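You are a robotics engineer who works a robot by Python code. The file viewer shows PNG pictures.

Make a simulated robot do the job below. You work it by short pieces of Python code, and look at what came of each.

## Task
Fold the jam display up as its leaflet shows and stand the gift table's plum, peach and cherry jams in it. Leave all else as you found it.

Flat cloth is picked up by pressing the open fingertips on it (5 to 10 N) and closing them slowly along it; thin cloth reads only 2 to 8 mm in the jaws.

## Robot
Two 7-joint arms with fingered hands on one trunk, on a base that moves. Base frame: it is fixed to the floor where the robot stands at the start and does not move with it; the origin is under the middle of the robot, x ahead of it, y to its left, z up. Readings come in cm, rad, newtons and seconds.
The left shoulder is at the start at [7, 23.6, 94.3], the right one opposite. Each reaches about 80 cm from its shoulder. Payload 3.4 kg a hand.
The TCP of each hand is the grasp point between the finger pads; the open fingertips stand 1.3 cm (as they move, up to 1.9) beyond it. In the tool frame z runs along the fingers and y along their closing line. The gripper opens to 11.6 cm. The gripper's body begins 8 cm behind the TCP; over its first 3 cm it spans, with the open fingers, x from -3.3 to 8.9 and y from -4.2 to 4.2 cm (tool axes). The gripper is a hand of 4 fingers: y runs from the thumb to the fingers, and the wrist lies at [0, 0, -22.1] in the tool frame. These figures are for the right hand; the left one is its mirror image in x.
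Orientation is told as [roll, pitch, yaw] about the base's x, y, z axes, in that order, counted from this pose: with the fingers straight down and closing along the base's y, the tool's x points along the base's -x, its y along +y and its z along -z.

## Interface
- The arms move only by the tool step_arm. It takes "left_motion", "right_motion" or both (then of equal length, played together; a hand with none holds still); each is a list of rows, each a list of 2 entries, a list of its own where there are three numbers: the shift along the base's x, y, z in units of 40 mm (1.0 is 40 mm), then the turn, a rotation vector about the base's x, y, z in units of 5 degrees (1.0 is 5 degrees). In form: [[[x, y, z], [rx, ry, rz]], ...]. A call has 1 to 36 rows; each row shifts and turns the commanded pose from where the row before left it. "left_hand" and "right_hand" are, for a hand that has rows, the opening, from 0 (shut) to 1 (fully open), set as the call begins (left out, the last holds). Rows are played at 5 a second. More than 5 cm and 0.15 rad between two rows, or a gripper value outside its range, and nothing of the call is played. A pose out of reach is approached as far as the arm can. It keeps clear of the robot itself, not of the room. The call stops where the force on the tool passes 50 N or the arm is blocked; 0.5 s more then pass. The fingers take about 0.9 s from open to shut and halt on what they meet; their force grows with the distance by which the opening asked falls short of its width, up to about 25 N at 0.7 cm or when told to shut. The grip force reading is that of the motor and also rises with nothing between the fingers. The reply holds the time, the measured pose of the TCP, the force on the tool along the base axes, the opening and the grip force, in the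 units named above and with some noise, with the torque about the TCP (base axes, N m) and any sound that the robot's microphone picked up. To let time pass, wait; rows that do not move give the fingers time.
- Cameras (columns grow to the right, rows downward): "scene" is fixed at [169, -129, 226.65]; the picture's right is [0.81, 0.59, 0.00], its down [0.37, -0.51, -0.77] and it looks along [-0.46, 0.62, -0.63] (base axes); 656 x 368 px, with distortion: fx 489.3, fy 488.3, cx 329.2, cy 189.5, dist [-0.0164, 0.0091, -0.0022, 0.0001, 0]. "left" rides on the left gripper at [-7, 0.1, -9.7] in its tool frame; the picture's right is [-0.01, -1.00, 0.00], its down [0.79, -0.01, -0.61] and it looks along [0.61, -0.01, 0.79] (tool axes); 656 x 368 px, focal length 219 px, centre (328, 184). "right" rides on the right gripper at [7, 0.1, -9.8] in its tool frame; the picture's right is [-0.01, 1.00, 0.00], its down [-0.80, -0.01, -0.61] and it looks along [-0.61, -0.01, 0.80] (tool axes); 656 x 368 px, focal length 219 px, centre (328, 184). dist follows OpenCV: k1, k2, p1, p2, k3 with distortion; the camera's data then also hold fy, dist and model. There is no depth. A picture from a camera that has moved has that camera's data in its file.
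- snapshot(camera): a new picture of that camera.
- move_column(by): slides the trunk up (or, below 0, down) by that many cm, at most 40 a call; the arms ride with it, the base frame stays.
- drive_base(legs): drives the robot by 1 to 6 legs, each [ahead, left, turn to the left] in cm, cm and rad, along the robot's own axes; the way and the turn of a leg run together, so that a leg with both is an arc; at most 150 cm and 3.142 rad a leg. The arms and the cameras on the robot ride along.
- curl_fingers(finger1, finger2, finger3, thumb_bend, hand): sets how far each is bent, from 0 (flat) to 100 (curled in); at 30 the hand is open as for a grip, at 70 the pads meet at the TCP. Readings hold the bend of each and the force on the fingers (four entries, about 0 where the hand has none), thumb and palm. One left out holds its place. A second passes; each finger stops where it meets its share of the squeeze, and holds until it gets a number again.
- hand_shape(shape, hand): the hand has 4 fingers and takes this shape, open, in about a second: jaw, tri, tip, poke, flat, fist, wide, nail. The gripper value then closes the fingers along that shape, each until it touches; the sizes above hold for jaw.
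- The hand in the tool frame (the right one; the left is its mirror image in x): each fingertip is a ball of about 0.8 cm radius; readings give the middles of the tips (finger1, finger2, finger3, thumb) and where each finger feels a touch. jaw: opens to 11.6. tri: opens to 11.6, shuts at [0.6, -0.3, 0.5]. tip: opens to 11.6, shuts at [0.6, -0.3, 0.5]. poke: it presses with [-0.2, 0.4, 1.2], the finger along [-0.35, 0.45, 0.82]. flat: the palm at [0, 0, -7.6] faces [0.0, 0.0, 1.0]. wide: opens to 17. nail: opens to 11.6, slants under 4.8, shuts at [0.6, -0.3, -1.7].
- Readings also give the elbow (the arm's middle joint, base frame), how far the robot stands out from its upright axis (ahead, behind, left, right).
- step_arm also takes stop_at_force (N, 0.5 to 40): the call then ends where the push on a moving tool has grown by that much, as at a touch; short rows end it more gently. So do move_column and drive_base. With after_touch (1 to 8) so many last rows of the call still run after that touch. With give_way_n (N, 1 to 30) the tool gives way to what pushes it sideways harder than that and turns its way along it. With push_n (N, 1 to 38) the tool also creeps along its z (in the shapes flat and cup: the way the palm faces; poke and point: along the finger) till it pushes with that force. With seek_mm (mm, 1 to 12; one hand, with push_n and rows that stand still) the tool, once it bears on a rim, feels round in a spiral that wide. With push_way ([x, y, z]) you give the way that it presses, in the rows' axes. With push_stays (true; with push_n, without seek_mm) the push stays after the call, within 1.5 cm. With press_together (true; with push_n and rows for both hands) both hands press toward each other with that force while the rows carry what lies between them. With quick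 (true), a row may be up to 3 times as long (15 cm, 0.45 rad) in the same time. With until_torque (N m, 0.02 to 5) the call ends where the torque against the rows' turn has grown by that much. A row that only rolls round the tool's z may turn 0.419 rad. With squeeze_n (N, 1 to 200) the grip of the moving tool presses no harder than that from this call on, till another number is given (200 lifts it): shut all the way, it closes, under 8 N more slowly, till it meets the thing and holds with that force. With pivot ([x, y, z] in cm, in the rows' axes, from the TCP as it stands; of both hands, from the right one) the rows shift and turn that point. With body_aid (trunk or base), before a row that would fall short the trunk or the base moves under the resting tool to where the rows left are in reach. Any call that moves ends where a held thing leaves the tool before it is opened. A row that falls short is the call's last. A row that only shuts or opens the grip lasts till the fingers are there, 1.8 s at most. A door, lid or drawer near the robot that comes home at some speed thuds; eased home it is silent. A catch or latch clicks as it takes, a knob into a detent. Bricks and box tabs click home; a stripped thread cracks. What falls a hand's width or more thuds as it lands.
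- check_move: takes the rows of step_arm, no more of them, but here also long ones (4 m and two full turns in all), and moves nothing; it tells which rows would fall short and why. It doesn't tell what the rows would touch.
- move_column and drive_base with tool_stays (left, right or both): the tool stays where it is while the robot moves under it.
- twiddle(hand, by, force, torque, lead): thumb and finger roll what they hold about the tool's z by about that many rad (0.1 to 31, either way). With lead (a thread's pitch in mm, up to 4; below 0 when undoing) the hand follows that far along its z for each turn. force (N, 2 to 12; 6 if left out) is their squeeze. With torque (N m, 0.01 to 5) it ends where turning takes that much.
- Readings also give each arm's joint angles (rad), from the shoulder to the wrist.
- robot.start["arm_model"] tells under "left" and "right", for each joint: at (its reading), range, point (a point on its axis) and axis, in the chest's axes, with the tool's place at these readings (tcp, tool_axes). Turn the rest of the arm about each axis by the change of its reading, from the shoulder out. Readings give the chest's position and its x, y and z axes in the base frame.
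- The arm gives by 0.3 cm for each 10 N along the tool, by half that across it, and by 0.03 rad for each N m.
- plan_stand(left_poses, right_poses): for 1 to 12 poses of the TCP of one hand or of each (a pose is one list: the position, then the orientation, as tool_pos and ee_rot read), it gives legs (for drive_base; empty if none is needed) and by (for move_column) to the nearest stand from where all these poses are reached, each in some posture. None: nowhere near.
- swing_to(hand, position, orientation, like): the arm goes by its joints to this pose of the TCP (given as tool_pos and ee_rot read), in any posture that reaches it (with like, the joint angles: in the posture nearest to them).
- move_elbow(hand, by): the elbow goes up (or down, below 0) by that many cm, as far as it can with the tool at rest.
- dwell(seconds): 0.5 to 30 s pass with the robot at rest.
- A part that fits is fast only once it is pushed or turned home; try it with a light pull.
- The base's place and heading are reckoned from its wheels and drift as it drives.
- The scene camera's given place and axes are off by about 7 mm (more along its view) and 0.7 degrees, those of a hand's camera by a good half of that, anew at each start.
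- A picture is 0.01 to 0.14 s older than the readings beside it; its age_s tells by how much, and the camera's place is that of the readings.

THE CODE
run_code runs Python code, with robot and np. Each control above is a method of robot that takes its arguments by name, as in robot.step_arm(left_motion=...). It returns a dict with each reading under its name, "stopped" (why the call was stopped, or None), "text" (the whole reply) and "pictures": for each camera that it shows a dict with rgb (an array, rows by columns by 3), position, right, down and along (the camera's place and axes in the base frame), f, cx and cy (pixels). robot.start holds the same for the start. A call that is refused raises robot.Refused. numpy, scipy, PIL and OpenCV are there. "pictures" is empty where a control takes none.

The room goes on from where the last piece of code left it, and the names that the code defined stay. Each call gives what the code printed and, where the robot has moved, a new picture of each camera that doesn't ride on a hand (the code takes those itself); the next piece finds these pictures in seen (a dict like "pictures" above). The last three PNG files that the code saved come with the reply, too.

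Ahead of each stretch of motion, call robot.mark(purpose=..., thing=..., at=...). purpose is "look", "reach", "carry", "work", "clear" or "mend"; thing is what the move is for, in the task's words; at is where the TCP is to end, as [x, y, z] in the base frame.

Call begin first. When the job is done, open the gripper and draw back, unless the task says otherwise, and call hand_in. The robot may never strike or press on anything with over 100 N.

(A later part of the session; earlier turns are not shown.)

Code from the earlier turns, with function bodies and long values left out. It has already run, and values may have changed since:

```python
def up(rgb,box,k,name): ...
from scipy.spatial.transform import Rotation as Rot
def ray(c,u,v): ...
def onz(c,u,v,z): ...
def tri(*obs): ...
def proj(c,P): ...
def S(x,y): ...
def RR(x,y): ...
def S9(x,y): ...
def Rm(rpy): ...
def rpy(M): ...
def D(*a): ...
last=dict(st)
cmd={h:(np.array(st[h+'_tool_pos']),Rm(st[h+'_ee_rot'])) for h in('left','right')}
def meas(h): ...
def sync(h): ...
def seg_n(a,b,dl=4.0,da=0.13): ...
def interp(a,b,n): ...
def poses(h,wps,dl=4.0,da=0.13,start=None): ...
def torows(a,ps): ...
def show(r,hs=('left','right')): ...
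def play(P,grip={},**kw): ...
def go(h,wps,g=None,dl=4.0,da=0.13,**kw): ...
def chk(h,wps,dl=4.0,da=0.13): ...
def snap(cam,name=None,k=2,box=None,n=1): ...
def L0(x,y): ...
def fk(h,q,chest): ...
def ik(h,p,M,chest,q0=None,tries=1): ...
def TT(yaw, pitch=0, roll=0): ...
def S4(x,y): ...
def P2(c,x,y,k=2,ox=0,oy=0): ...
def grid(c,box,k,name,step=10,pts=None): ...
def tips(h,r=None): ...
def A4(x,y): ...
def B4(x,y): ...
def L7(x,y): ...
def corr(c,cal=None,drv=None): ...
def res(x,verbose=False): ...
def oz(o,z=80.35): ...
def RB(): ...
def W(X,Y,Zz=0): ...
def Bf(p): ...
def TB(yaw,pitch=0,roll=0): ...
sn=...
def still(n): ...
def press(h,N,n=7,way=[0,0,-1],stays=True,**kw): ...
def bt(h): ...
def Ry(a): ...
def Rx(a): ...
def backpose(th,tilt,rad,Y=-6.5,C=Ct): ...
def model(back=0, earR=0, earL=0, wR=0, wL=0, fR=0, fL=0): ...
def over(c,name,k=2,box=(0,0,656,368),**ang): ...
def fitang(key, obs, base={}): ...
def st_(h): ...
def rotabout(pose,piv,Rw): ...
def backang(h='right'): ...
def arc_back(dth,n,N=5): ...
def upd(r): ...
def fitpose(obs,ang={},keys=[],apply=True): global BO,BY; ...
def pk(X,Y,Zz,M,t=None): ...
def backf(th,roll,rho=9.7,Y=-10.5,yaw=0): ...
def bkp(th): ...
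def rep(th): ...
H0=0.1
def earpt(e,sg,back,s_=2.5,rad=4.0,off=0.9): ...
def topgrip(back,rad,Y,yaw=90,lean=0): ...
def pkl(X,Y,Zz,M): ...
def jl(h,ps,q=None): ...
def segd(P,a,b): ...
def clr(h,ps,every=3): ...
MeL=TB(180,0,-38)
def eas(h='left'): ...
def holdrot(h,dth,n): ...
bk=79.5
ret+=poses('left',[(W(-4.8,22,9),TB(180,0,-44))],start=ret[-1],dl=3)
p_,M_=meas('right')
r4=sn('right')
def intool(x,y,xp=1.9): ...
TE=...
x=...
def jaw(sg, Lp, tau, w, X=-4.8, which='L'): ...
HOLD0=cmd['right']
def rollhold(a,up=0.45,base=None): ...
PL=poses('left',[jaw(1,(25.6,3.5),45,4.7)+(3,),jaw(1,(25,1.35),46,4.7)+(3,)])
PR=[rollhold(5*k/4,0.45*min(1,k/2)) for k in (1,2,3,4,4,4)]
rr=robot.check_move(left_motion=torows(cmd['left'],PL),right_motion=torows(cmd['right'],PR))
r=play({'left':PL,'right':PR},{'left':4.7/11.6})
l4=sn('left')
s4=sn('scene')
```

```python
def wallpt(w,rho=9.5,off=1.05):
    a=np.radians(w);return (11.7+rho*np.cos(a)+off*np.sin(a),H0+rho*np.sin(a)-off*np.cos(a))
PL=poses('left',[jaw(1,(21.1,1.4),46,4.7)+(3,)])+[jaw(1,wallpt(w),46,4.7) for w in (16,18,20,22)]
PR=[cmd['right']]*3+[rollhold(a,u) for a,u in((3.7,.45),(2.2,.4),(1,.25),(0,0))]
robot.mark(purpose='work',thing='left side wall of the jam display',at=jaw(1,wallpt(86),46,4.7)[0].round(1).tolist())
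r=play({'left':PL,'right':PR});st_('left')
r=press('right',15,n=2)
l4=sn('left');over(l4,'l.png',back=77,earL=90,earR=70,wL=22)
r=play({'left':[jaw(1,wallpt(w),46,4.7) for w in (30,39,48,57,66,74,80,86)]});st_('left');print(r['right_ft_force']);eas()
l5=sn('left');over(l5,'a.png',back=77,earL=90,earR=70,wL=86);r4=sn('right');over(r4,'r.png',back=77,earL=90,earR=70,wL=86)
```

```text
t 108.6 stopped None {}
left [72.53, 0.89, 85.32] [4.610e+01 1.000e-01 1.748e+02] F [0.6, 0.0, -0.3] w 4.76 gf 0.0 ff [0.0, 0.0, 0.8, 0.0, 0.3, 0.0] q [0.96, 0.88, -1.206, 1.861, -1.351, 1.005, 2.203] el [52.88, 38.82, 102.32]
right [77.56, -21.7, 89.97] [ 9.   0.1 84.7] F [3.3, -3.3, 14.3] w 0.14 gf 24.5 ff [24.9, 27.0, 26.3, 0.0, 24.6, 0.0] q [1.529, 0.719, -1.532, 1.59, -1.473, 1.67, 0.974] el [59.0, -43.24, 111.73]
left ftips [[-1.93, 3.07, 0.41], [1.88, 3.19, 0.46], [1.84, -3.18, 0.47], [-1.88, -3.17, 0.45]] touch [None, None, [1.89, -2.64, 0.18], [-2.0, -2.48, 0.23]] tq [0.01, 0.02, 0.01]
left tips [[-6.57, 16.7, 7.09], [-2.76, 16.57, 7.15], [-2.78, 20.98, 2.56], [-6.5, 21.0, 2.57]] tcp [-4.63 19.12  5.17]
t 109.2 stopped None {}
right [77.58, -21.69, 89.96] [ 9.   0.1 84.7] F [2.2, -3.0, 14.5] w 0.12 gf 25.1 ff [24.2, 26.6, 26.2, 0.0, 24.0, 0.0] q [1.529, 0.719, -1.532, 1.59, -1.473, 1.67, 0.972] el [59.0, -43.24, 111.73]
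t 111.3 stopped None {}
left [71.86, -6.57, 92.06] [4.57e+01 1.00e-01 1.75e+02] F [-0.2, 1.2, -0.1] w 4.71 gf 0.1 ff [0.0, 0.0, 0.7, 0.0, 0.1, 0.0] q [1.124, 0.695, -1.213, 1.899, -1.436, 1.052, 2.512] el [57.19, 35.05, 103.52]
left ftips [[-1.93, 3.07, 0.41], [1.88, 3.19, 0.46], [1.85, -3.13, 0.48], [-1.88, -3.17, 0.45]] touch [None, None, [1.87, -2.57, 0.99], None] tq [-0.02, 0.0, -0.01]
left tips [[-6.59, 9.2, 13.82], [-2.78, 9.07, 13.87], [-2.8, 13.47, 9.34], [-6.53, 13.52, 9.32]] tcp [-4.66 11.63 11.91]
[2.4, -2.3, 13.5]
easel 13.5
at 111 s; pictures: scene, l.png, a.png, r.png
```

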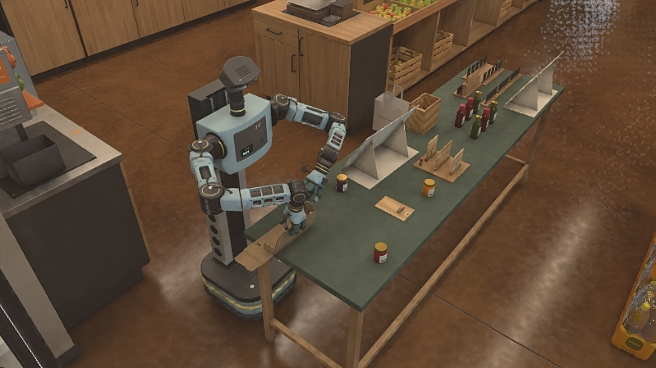

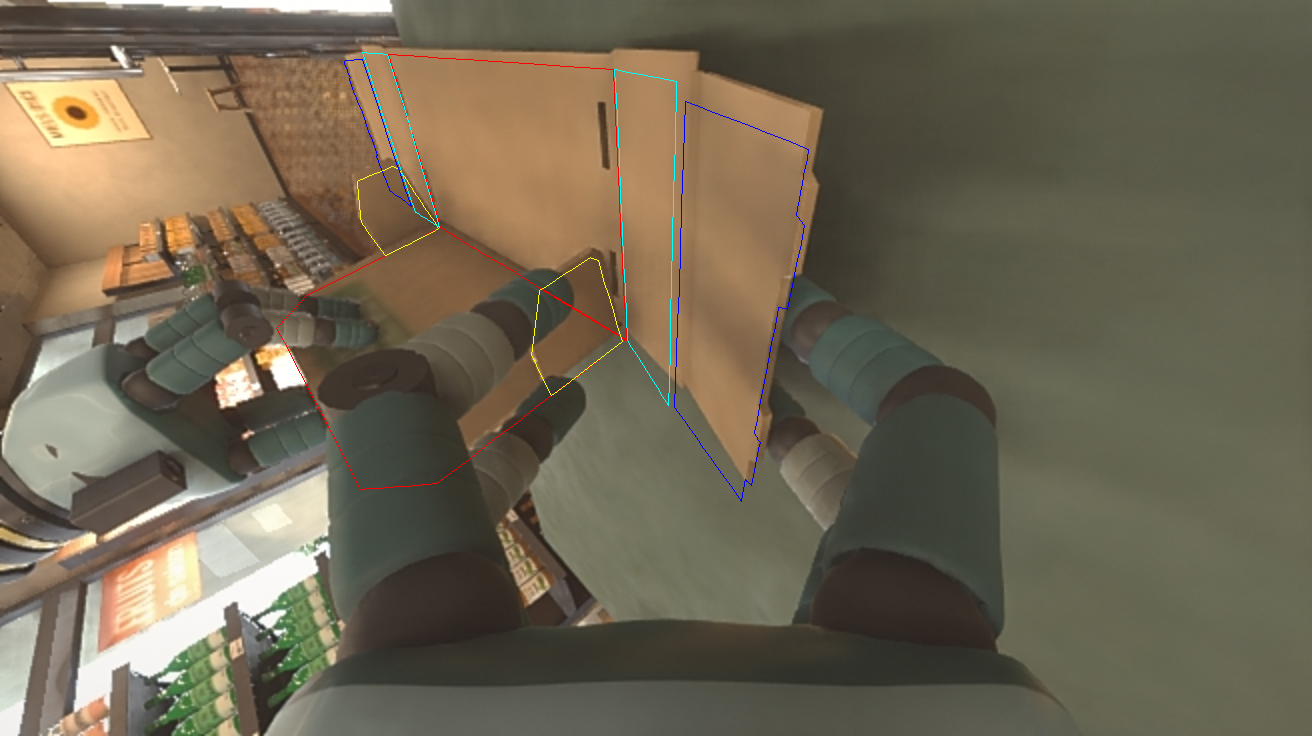

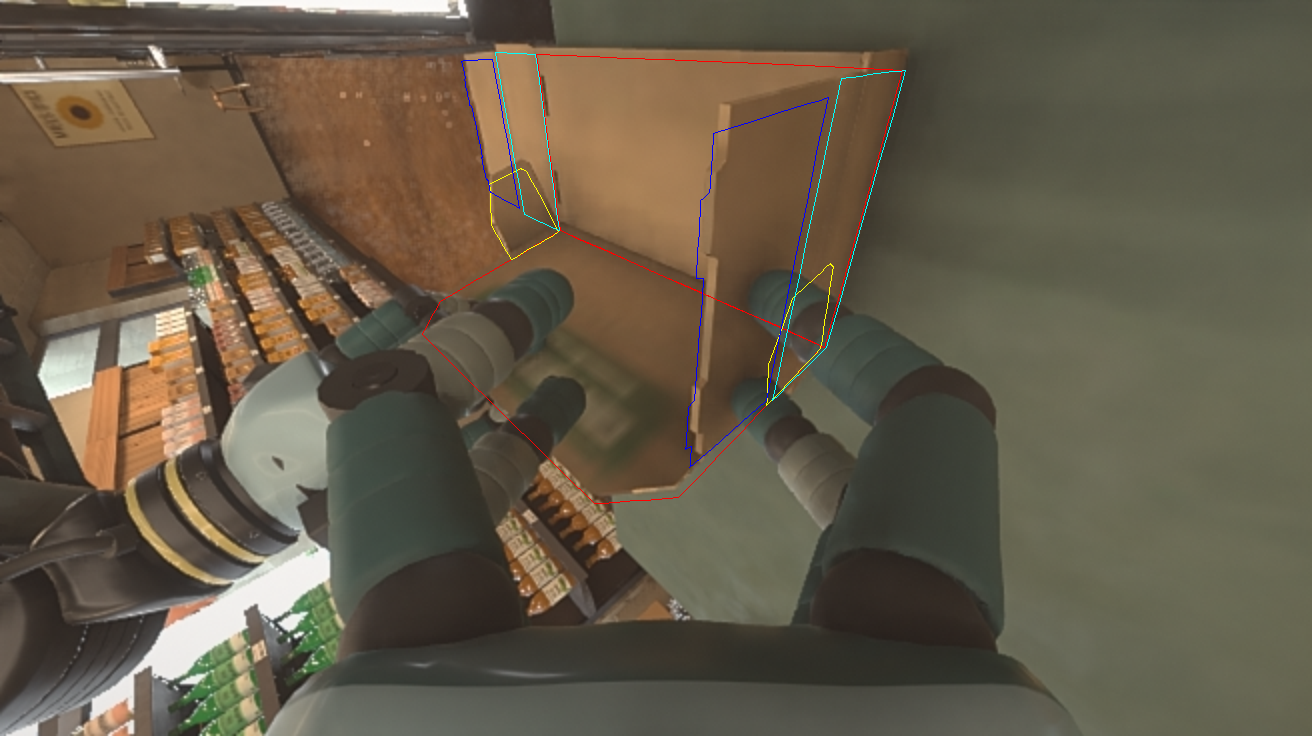

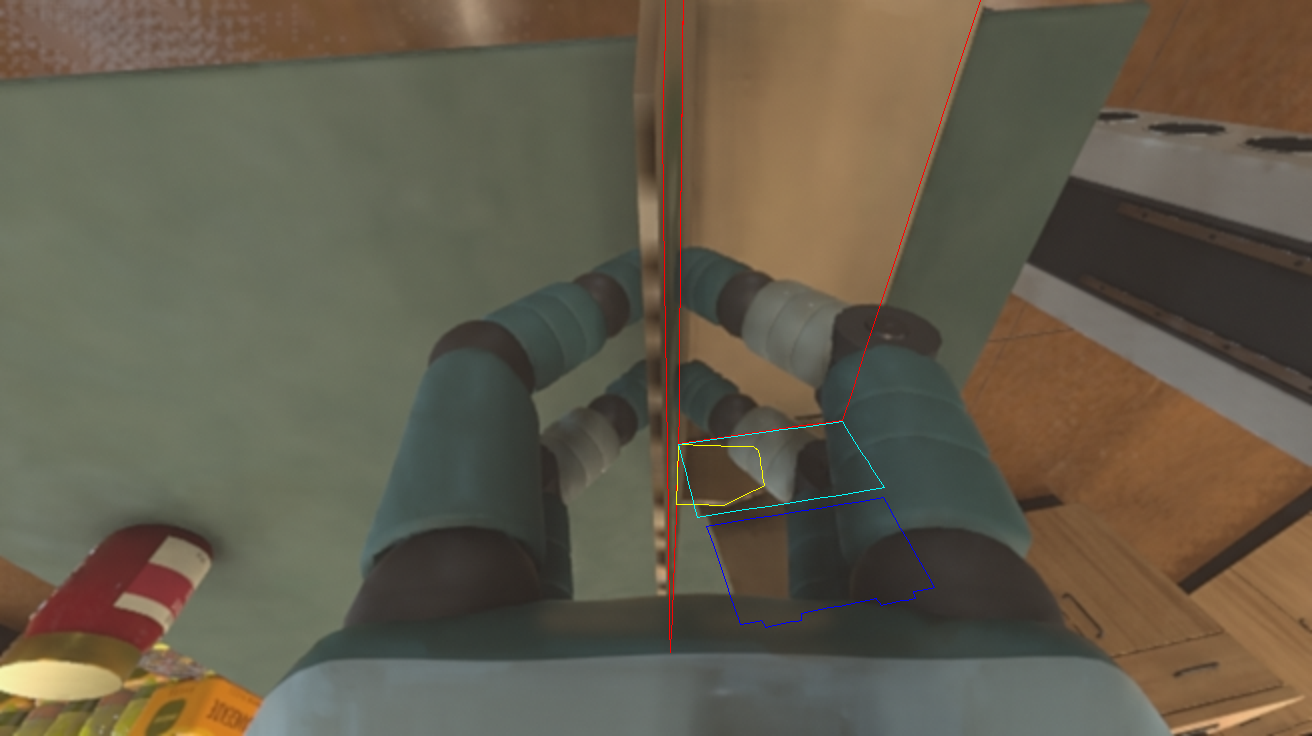

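```python
x=fitpose([(P2(l5,905,50),'wallL',3),(P2(l5,866,53),'wallL',2),(P2(l5,725,104),'flapL',10),(P2(l5,698,458),'flapL',1),(P2(l5,500,45),'wallR',2),(P2(l5,680,486),'back',4),(P2(l5,610,499),'back',3),(P2(l5,559,224),'base',0)],{'back':76,'wL':82,'fL':6},['back','wL','fL'])
over(l5,'l.png',back=x[3],wL=x[4],fL=x[5],earR=70,earL=90)
print(Bf(last['right_tool_pos']),Bf(tips('right')).mean(0))
```

```text
fit [-4.500e-01  4.000e-02  4.500e-01  7.489e+01  7.959e+01  1.024e+01] {'back': np.float64(74.9), 'wL': np.float64(79.6), 'fL': np.float64(10.2)} res [ 1.6  0.1  0.   0.2  0.  -1.4 -0.3  0.7 -3.4  0.8 -0.   4.  -6.9  1.1
 -0.   0.8] [ 75.06 -18.52  80.15] -4.46
[ 2.74978237 -2.94631636  9.8       ] [ 2.73430269 -2.91143846  9.44307716]
at 111 s; pictures: l.png
```

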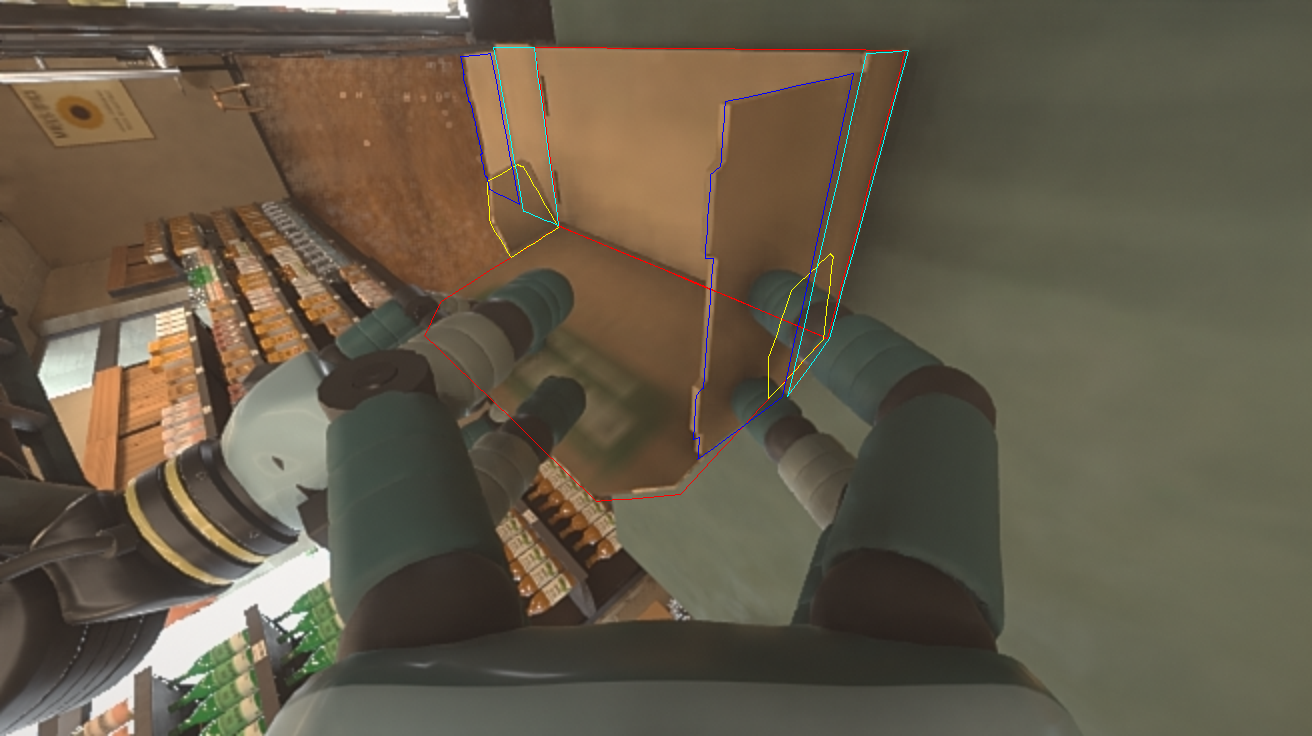

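```python
sync('right')
g=Bf(tips('right')).mean(0);Mr=cmd['right'][1];tg=(W(*g)-cmd['right'][0])@Mr
Mt=RB()@TT(90)
tgt=(W(0.15,g[1],9.8)-Mt@tg,Mt)
robot.mark(purpose='work',thing='back panel of the jam display (hold it upright)',at=tgt[0].round(1).tolist())
r=play({'right':interp(cmd['right'],tgt,4)},push_n=15,push_way=[0,0,-1],push_stays=True);st_('right');print(r['left_ft_force'],r['left_finger forces'])
l5=sn('left');over(l5,'a.png',back=90,earL=90,earR=70,wL=80,fL=10)
robot.mark(purpose='work',thing='left side wall of the jam display',at=jaw(1,(24.6,5.6),46,4.7)[0].round(1).tolist())
r=play({'left':[jaw(1,wallpt(w),46,4.7) for w in (74,62,50)]+[jaw(1,(21.6,5.6),46,4.7)]});st_('left');eas()
l4=sn('left');over(l4,'l.png',back=90,earL=90,earR=70,wL=45,fL=3)
```

```text
t 112.7 stopped None {}
right [74.84, -21.39, 90.18] [-0.2 -0.1 85.4] F [1.0, -2.0, 16.6] w 0.14 gf 25.4 ff [26.1, 24.4, 26.8, 0.1, 25.2, 0.1] q [1.538, 0.848, -1.534, 1.89, -1.593, 1.587, 1.126] el [56.8, -46.28, 112.24]
right ftips [[1.88, 0.66, 0.26], [-1.92, 0.53, 0.39], [-1.89, -0.67, 0.36], [1.81, -0.56, 0.22]] touch [[1.86, 0.05, 0.37], [-1.9, 0.07, 0.39], [-1.9, -0.25, 0.31], [1.88, -0.27, 0.19]] tq [0.06, -0.07, -0.08]
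right tips [[-0.66, -4.76, 9.77], [-0.52, -0.96, 9.64], [0.68, -0.99, 9.67], [0.56, -4.69, 9.81]] tcp [ 1.000e-02 -2.880e+00  1.003e+01]
[-0.4, 0.7, -0.1] [0.0, 0.0, 0.7, 0.0, 0.2, 0.1]
t 114.2 stopped None {}
left [71.77, 1.58, 88.31] [ 46.3  -0.2 175.4] F [-0.1, 0.4, 0.2] w 4.72 gf 0.1 ff [0.0, 0.1, 0.0, 0.0, 0.0, 0.0] q [0.986, 0.929, -1.164, 1.925, -1.316, 1.042, 2.251] el [52.3, 39.97, 103.3]
left ftips [[-1.93, 3.07, 0.41], [1.88, 3.19, 0.46], [1.92, -3.2, 0.44], [-1.88, -3.17, 0.45]] touch None tq [-0.02, 0.0, 0.0]
left tips [[-6.77, 17.37, 10.1], [-2.96, 17.24, 10.14], [-2.92, 21.67, 5.54], [-6.72, 21.65, 5.56]] tcp [-4.84 19.78  8.16]
easel 10.4
at 114 s; pictures: scene, a.png, l.png
```

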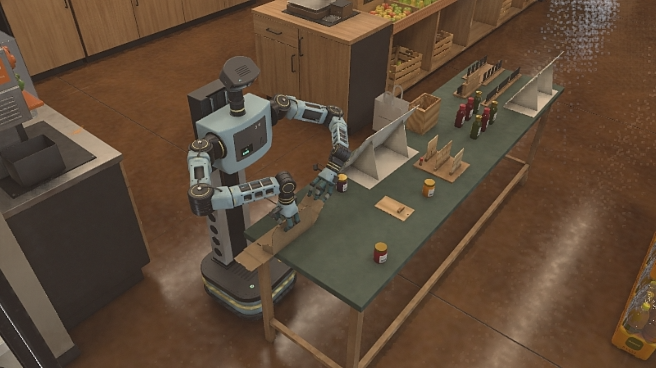

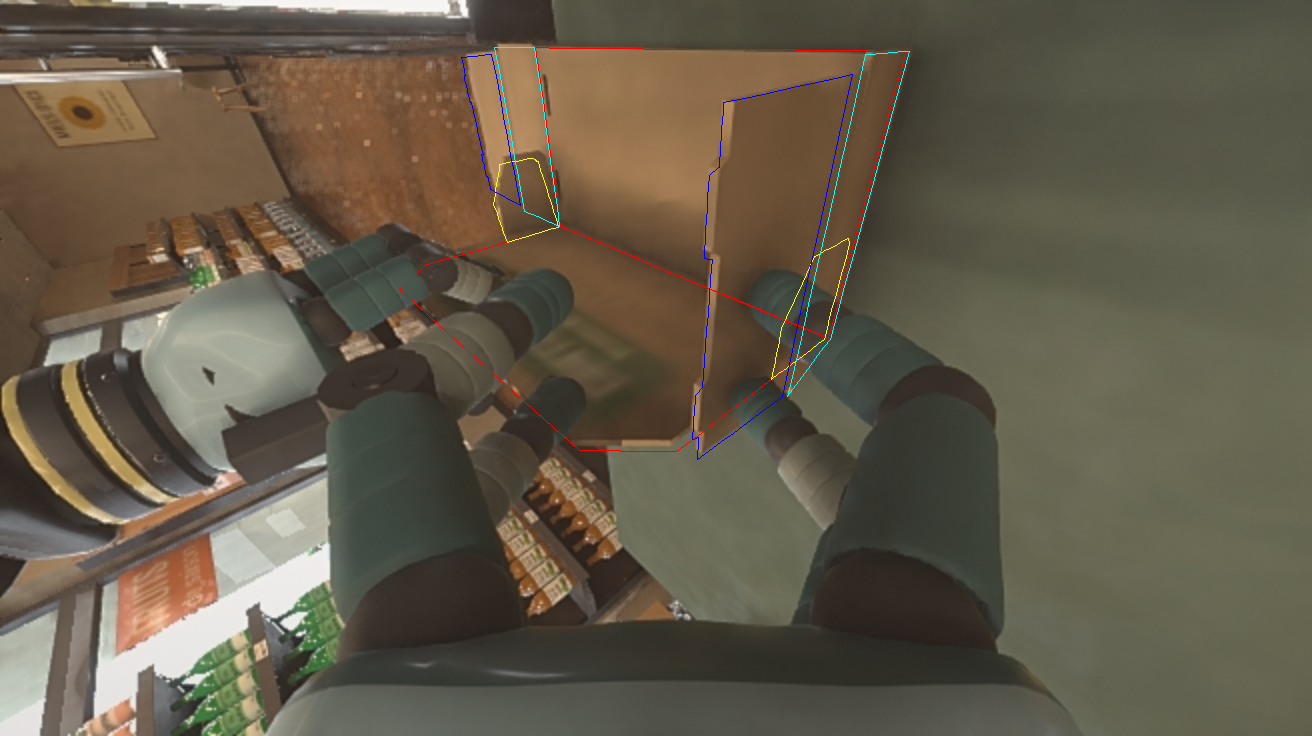

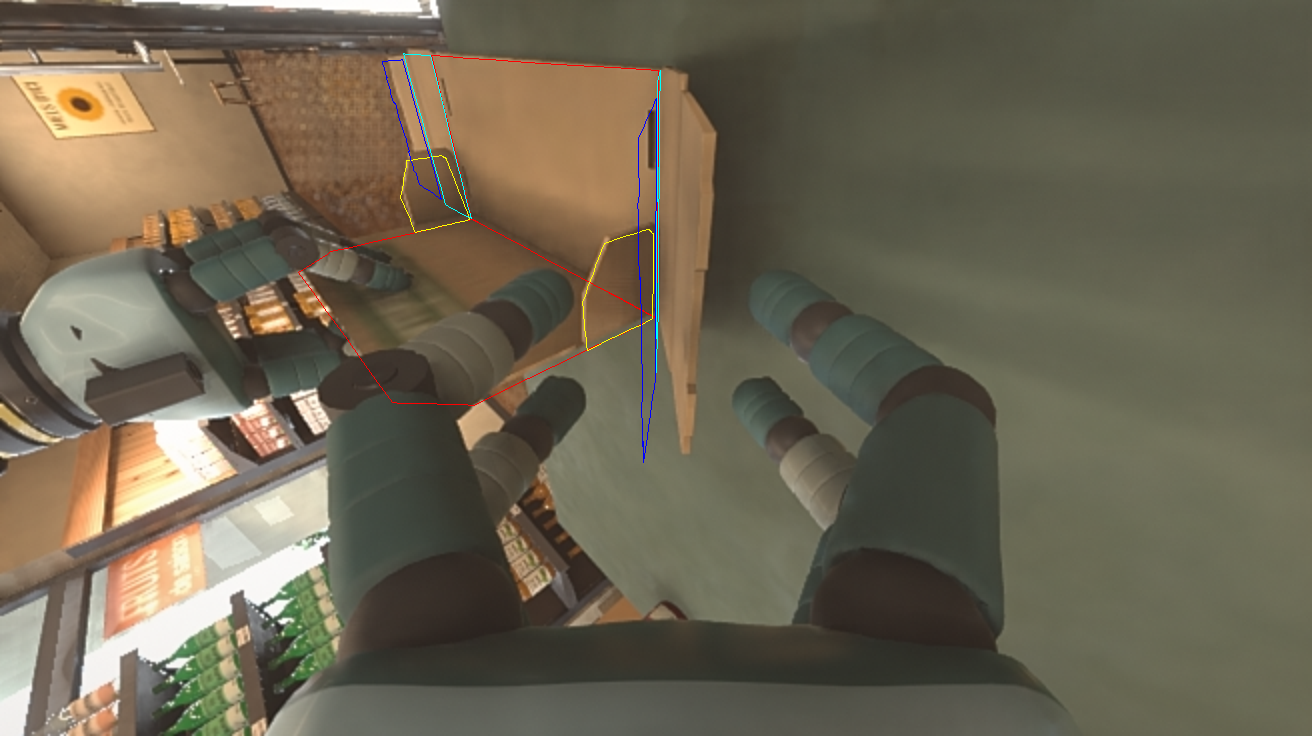

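```python
WJ=5.0   # nominal width that gives the measured 6.3 cm between tip middles
def edgeU(w):
    a=np.radians(w);return (11.7+11.3*np.cos(a)+0.95,H0+11.3*np.sin(a)-np.interp(w,[37,85],[1.4,1.75]))
def flapU(ph,rho=3.5,off=0.95):
    a=np.radians(ph);T2=np.array([11.7,5.45])+0.6*np.array([-np.sin(a/2),np.cos(a/2)])
    return tuple(T2+rho*np.array([-np.sin(a),np.cos(a)])+off*np.array([np.cos(a),np.sin(a)]))
def flappose(sg,ph,D=6.3,LY=12.7,tmax=60,X=-4.8):
    U=flapU(ph);tau=min(tmax,np.degrees(np.arccos(min(1,(LY-U[0])/D))))
    return jaw(sg,U,tau,D-1.3,X,'U')
rp=[jaw(1,(20.2,9.6),44,WJ,which='U'),jaw(1,(22.2,8.2),42,WJ,which='U'),jaw(1,(22.3,6.6),42,WJ,which='U'),jaw(1,(22.0,5.6),42,WJ,which='U')]
rs=[jaw(1,edgeU(w),np.interp(w,[37,80],[42,60]),WJ,which='U') for w in (38,45,53,61,69,77,85)]
fl=[flappose(1,ph) for ph in (0,15,30,45)]
rr=robot.check_move(left_motion=torows(cmd['left'],rp+rs+fl));print(rr['text']);clr('left',rp+rs+fl,2)
```

```text
every row is in reach
left fingertips at the last pose, as now bent (base frame): [[69.2, -8.3, 89.3], [73.0, -8.6, 89.3], [73.2, -5.5, 83.8], [69.4, -5.2, 83.8]]
0 err 0.0 el [ 52.  42. 107.] wr [ 73.  20. 104.] easel 9.0 [ 1.19  1.03 -1.4   1.92 -1.19  0.98  2.16]
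2 err 0.0 el [ 51.  42. 106.] wr [ 73.  22. 101.] easel 7.3 [ 1.1   1.04 -1.36  1.88 -1.23  1.    2.1 ]
4 err 0.0 el [ 51.  41. 105.] wr [ 73.  21. 100.] easel 7.5 [ 1.07  1.02 -1.36  1.87 -1.25  0.98  2.1 ]
6 err 0.0 el [ 52.  41. 105.] wr [ 73.  20. 100.] easel 7.9 [ 1.07  1.   -1.36  1.87 -1.15  0.92  2.05]
8 err 0.0 el [ 52.  40. 104.] wr [73. 19. 99.] easel 8.4 [ 1.05  0.96 -1.36  1.86 -1.05  0.84  1.99]
10 err 0.0 el [ 53.  39. 103.] wr [73. 17. 98.] easel 9.4 [ 1.04  0.9  -1.38  1.85 -1.01  0.77  1.96]
12 err 0.0 el [ 54.  38. 103.] wr [73. 15. 98.] easel 10.3 [ 1.07  0.85 -1.42  1.84 -1.03  0.73  2.01]
14 err 0.0 el [ 55.  37. 103.] wr [73. 13. 98.] easel 11.0 [ 1.09  0.79 -1.46  1.83 -1.06  0.69  2.04]
at 114 s; pictures: scene
```

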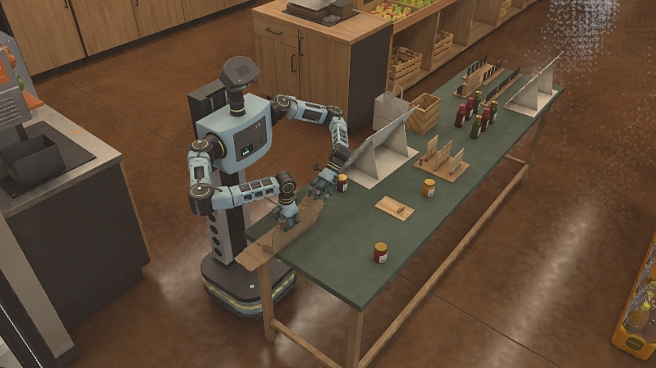

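```python
robot.mark(purpose='work',thing='left side wall of the jam display',at=rs[-1][0].round(1).tolist())
r=play({'left':rp});st_('left');eas()
l4=sn('left');over(l4,'a.png',back=91,earL=90,earR=70,wL=37,fL=3)
if max(r['left_finger forces'])<1.5 and np.linalg.norm(r['left_ft_force'])<2.5:
    r=play({'left':rs});st_('left');print(r['right_ft_force'])
    l4=sn('left');over(l4,'l.png',back=91,earL=90,earR=70,wL=82,fL=8)
```

```text
t 115.5 stopped None {}
left [72.26, 6.45, 83.9] [ 41.9  -0.3 175.5] F [0.1, 0.3, -0.1] w 4.72 gf 0.1 ff [0.0, 0.0, 0.0, 0.1, 0.0, 0.1] q [0.932, 1.002, -1.182, 1.871, -1.325, 1.061, 2.124] el [50.81, 41.27, 103.32]
left ftips [[-1.93, 3.07, 0.41], [1.88, 3.19, 0.46], [1.92, -3.2, 0.44], [-1.88, -3.17, 0.45]] touch None tq [0.02, 0.02, 0.03]
left tips [[-6.65, 22.12, 5.51], [-2.84, 21.99, 5.53], [-2.82, 26.76, 1.27], [-6.62, 26.73, 1.31]] tcp [-4.73 24.68  3.75]
easel 7.4
t 117.4 stopped None {}
left [71.45, -2.66, 87.25] [ 60.   -0.4 175.4] F [-0.6, 0.8, -0.3] w 4.74 gf 0.2 ff [0.4, 0.4, 0.1, 0.0, 0.0, 0.0] q [0.853, 0.855, -1.15, 1.85, -1.159, 0.876, 2.042] el [51.65, 39.09, 100.4]
left ftips [[-1.93, 3.07, 0.41], [1.88, 3.19, 0.46], [1.92, -3.2, 0.44], [-1.88, -3.17, 0.45]] touch [[-1.84, 3.34, 1.36], [1.85, 3.44, 1.31], None, None] tq [0.0, -0.01, 0.0]
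left tips [[-6.75, 13.65, 9.57], [-2.94, 13.53, 9.62], [-2.93, 16.74, 4.09], [-6.73, 16.73, 4.14]] tcp [-4.83 15.53  7.1 ]
[1.3, -1.6, 16.6]
at 117 s; pictures: scene, a.png, l.png
```

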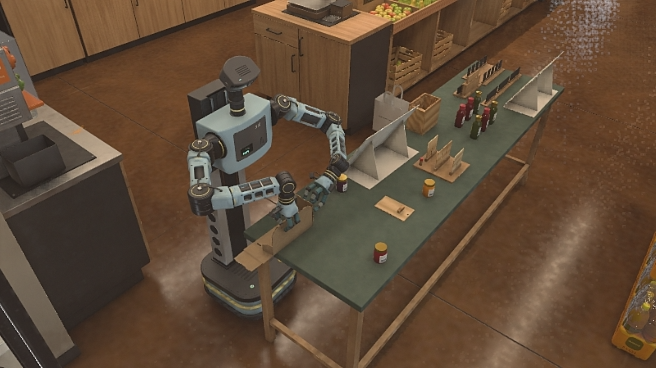

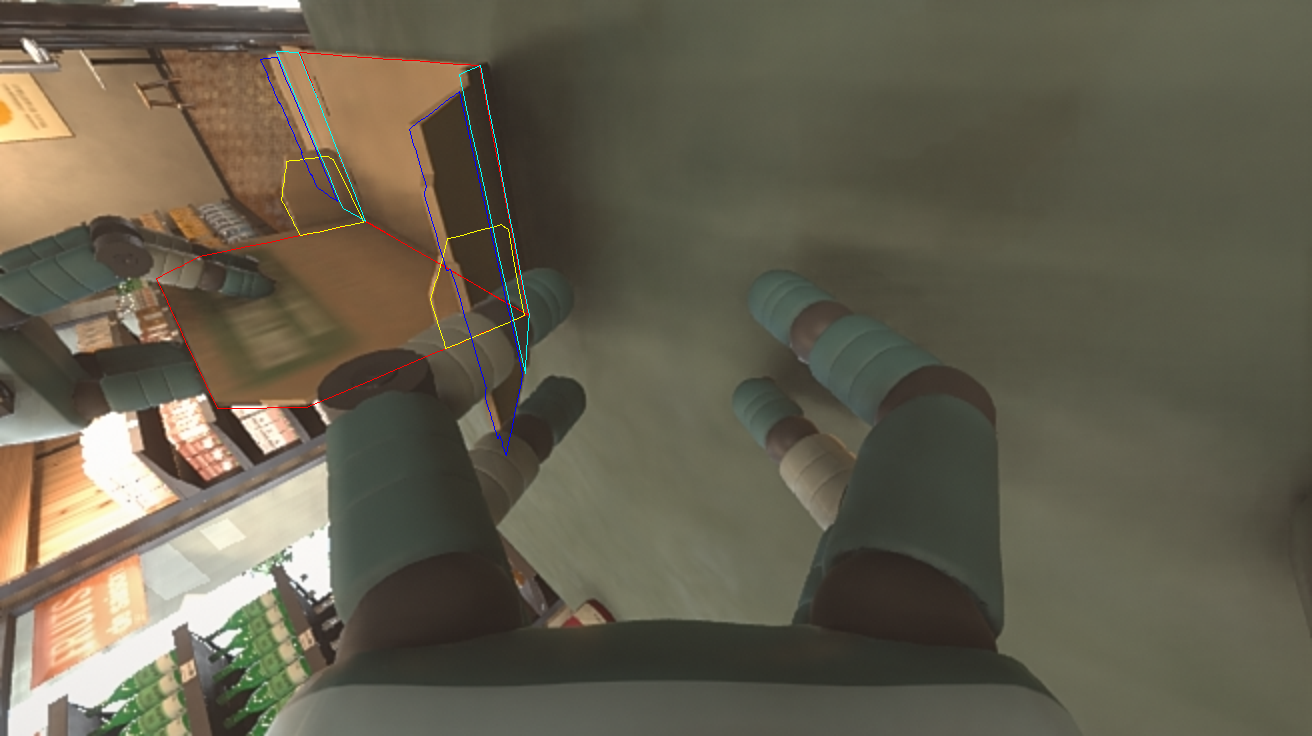

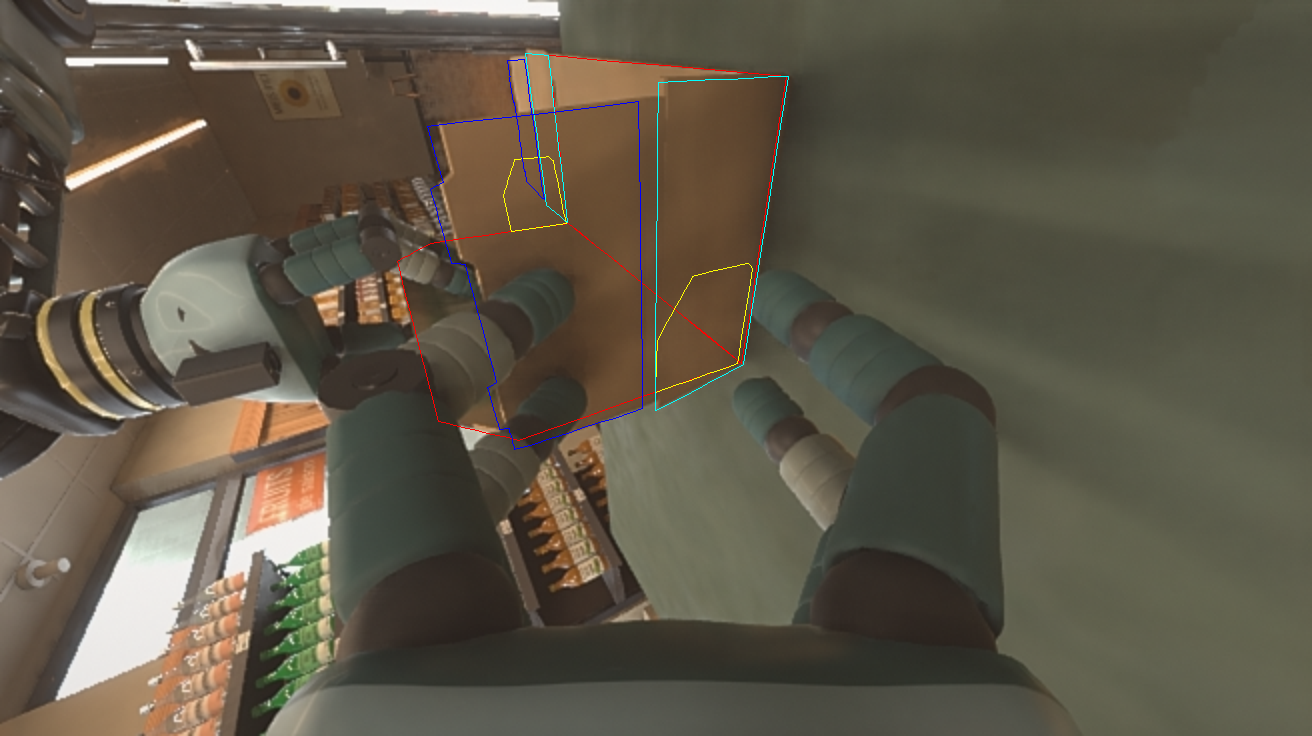

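```python
robot.mark(purpose='work',thing='left flap of the jam display',at=flappose(1,100)[0].round(1).tolist())
r=play({'left':fl});st_('left');print(r['right_ft_force'])
l4=sn('left');over(l4,'a.png',back=91,earL=90,earR=70,wL=90,fL=45)
if np.linalg.norm(r['left_ft_force'])<9:
    r=play({'left':[flappose(1,ph,LY=12.8) for ph in (56,67,78,89,100)]});st_('left');print(r['right_ft_force'])
    l5=sn('left');over(l5,'l.png',back=91,earL=90,earR=70,wL=90,fL=100);r4=sn('right');over(r4,'r.png',back=91,earL=90,earR=70,wL=90,fL=100)
```

```text
t 118.8 stopped None {}
left [71.23, -6.52, 86.9] [ 60.2  -0.2 175.5] F [1.0, 1.9, 1.5] w 4.76 gf 0.0 ff [0.0, 2.3, 0.0, 0.0, 0.1, 0.0] q [0.881, 0.756, -1.204, 1.833, -1.246, 0.82, 2.131] el [53.82, 36.23, 99.48]
left ftips [[-1.89, 3.17, 0.44], [1.89, 3.14, 0.54], [1.92, -3.2, 0.44], [-1.88, -3.17, 0.45]] touch [None, [1.87, 3.45, 1.47], None, None] tq [-0.09, -0.02, 0.03]
left tips [[-6.63, 9.71, 9.29], [-2.85, 9.63, 9.2], [-2.84, 12.87, 3.75], [-6.64, 12.85, 3.78]] tcp [-4.75 11.66  6.75]
[0.1, -3.2, 15.9]
t 120.5 stopped None {}
left [71.15, -7.74, 85.09] [ 35.   -0.2 175.6] F [0.7, 0.7, 1.8] w 4.72 gf 0.1 ff [1.3, 0.7, 0.0, 0.0, 0.0, 0.0] q [1.173, 0.586, -1.412, 1.836, -1.625, 1.045, 2.635] el [59.02, 32.47, 103.44]
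left ftips [[-1.88, 3.11, 0.49], [1.86, 3.27, 0.5], [1.92, -3.2, 0.44], [-1.88, -3.17, 0.45]] touch [[-1.78, 2.7, 0.99], [1.91, 2.82, 1.13], None, None] tq [-0.02, -0.01, -0.03]
left tips [[-6.61, 7.61, 6.33], [-2.87, 7.48, 6.4], [-2.82, 12.81, 2.74], [-6.62, 12.78, 2.76]] tcp [-4.73 10.44  4.94]
[1.2, -1.3, 15.7]
at 120 s; pictures: scene, a.png, l.png, r.png
```

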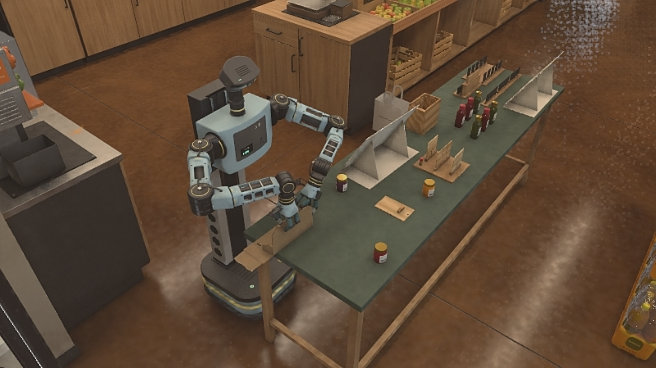

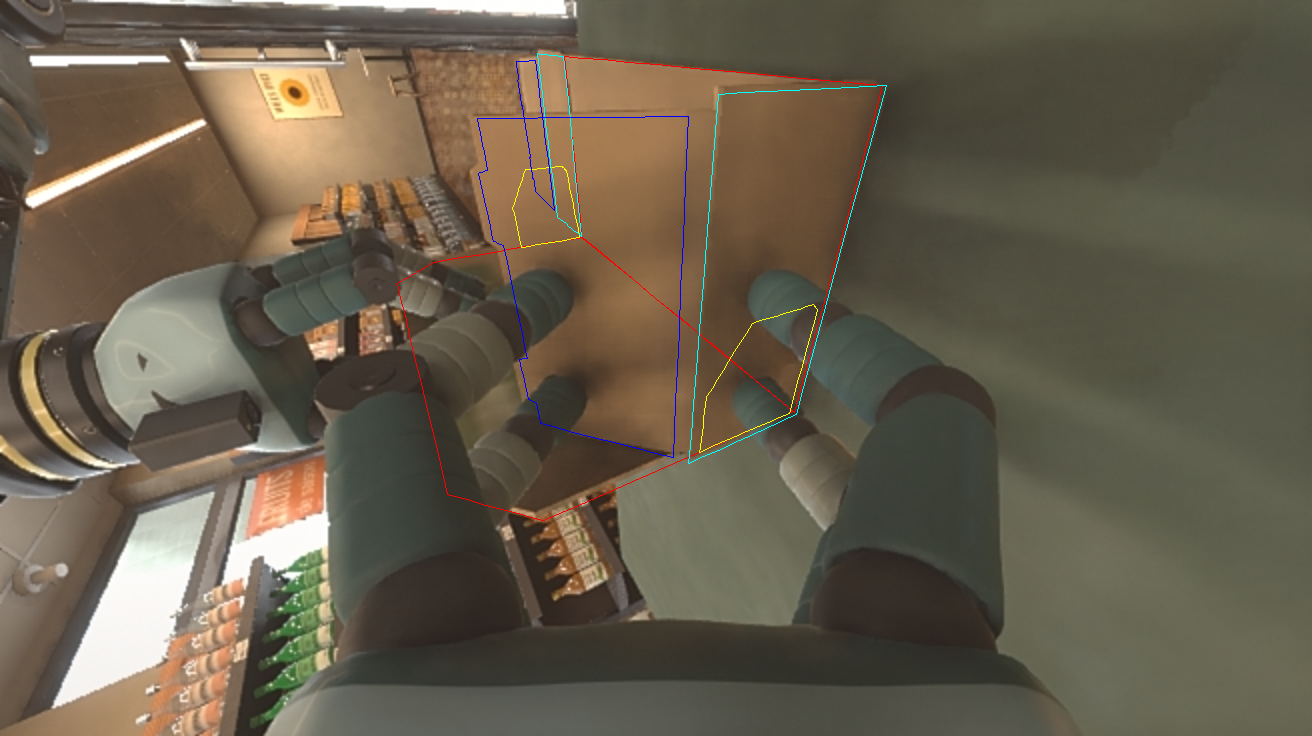

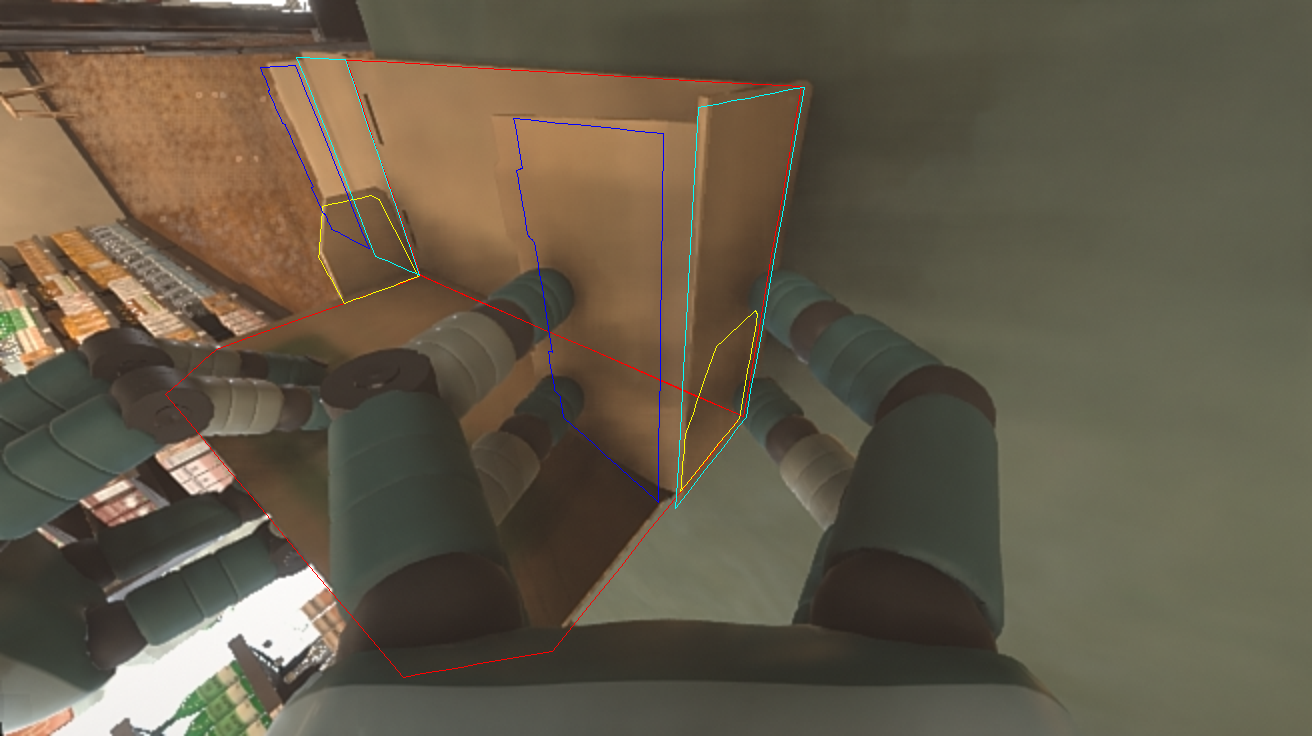

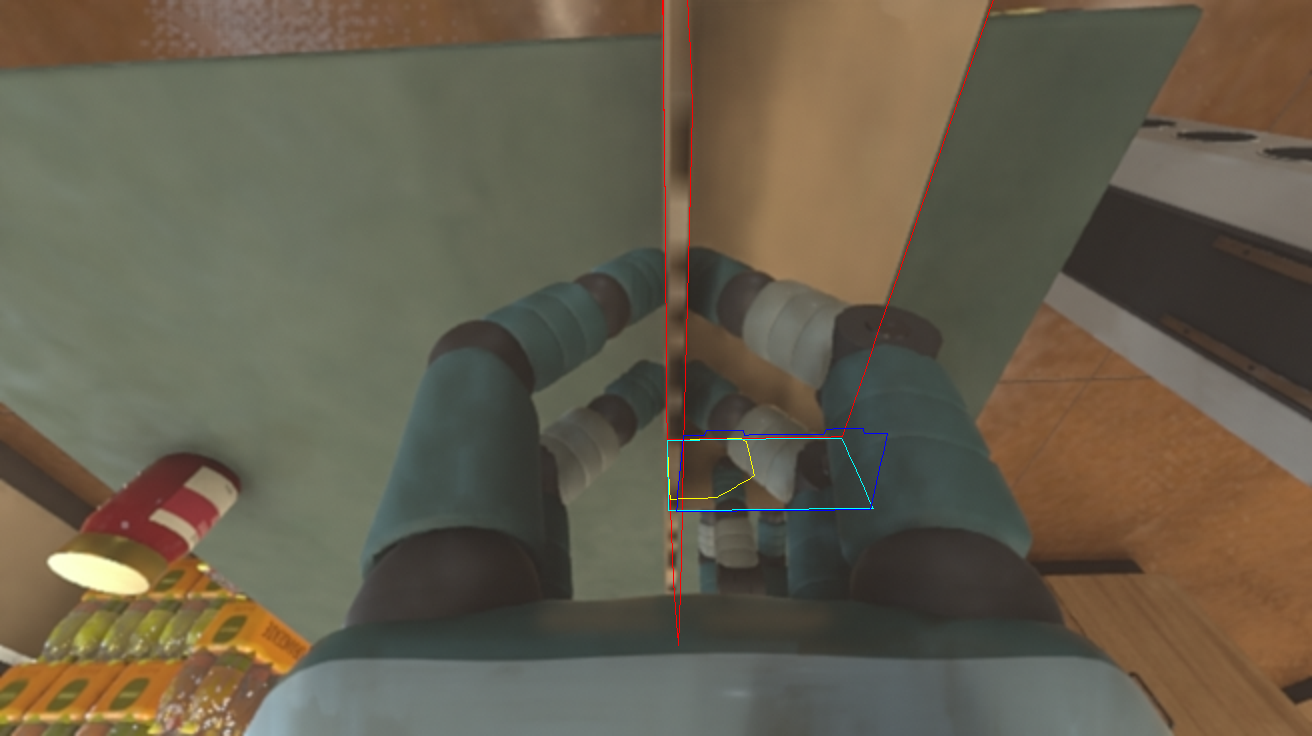

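```python
steps=[(3.9,(108,117)),(3.1,(127,137)),(2.2,(147,156))]
allp=[flappose(1,ph,w+1.6,12.8) for w,phs in steps for ph in phs]
print([round(np.degrees(np.arccos(-M[2,2]))) for p,M in allp],[Bf(p).round(1).tolist() for p,M in allp])
rr=robot.check_move(left_motion=torows(cmd['left'],allp),quick=False) if False else None
ps_=[];a=cmd['left']
def fine(h,ps,dl=4,da=0.14): return poses(h,ps,dl,da)
rr=robot.check_move(left_motion=torows(cmd['left'],fine('left',allp)));print(rr['text'])
```

```text
[19, 20, 0, 0, 0, 0] [[-4.8, 10.4, 5.2], [-4.8, 10.4, 4.5], [-4.8, 10.1, 4.9], [-4.8, 10.4, 4.3], [-4.8, 10.3, 3.7], [-4.8, 10.7, 3.3]]
every row is in reach
left fingertips at the last pose, as now bent (base frame): [[69.0, -10.5, 82.9], [72.8, -10.9, 82.9], [73.3, -4.5, 83.0], [69.5, -4.2, 82.9]]
at 120 s; pictures: scene
```

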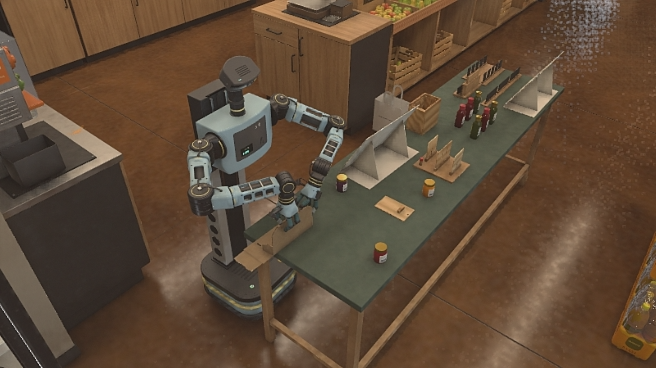

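```python
def lp(sg,tau,w,LY=12.9,z=2.8): return jaw(sg,(LY,z),tau,w+0.3)
robot.mark(purpose='work',thing='left flap of the jam display',at=lp(1,0,1.0,12.65)[0].round(1).tolist())
for w,taus,LY in ((4.0,(28,21),12.95),(3.2,(14,7),13.0),(2.2,(3,0),12.9)):
    r=play({'left':[lp(1,t,w,LY) for t in taus]},{'left':w/11.6},squeeze_n=8);st_('left')
    if np.linalg.norm(r['left_ft_force'])>12: break
print(r['right_ft_force'])
l5=sn('left');over(l5,'l.png',back=91,earL=90,earR=70,wL=88,fL=158);r4=sn('right');over(r4,'r.png',5,(300,150,480,310),back=91,earL=90,earR=70,wL=88,fL=158)
```

```text
t 121.6 stopped None {}
left [71.13, -7.59, 84.46] [ 21.1  -0.2 175.4] F [-1.0, 0.6, 1.1] w 3.71 gf 1.5 ff [1.8, 0.8, 0.9, 0.1, 0.8, 0.0] q [1.286, 0.447, -1.487, 1.775, -1.703, 1.236, 2.784] el [61.15, 28.8, 105.58]
left ftips [[-1.97, 2.52, 0.37], [1.88, 2.54, 0.33], [1.9, -2.45, 0.42], [-1.98, -2.45, 0.44]] touch [[-1.92, 1.99, 0.91], [1.95, 1.98, 0.92], [1.89, -1.82, 0.64], [-1.94, -1.85, 0.57]] tq [-0.02, 0.03, 0.01]
left tips [[-6.74, 8.11, 4.88], [-2.89, 8.1, 4.91], [-2.87, 12.72, 3.03], [-6.75, 12.72, 3.02]] tcp [-4.77 10.59  4.31]
t 123.1 stopped None {}
left [71.26, -7.64, 83.68] [ 7.100e+00 -1.000e-01  1.753e+02] F [-1.6, -0.2, 1.7] w 3.1 gf 1.6 ff [1.4, 1.3, 1.3, 0.0, 0.1, 0.0] q [1.372, 0.278, -1.564, 1.665, -1.735, 1.422, 2.875] el [62.98, 24.42, 107.03]
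left ftips [[-1.89, 2.16, 0.47], [1.88, 2.09, 0.35], [1.8, -2.03, 0.33], [-1.86, -2.18, 0.4]] touch [[-1.89, 1.51, 0.8], [1.89, 1.53, 0.79], [1.92, -1.32, 0.38], None] tq [-0.04, -0.02, 0.01]
left tips [[-6.53, 8.36, 3.33], [-2.76, 8.42, 3.44], [-2.82, 12.52, 2.95], [-6.48, 12.67, 2.87]] tcp [-4.63 10.55  3.53]
t 124.5 stopped None {}
left [71.15, -7.26, 83.41] [  0.   -0.2 175.5] F [0.0, -0.4, 0.5] w 2.28 gf 6.7 ff [2.7, 2.7, 3.6, 0.0, 2.5, 0.0] q [1.401, 0.195, -1.602, 1.597, -1.737, 1.511, 2.897] el [63.41, 22.24, 107.79]
left ftips [[-1.88, 1.59, 0.32], [1.9, 1.59, 0.35], [1.92, -1.52, 0.34], [-1.88, -1.55, 0.23]] touch [[-1.91, 1.11, 0.68], [1.95, 0.98, 0.61], [1.9, -0.96, 0.32], [-1.85, -0.93, 0.29]] tq [0.01, 0.0, 0.01]
left tips [[-6.65, 9.33, 2.95], [-2.87, 9.33, 2.9], [-2.85, 12.44, 2.91], [-6.65, 12.47, 3.04]] tcp [-4.77 10.92  3.26]
[1.5, 0.2, 15.6]
at 125 s; pictures: scene, l.png, r.png
```

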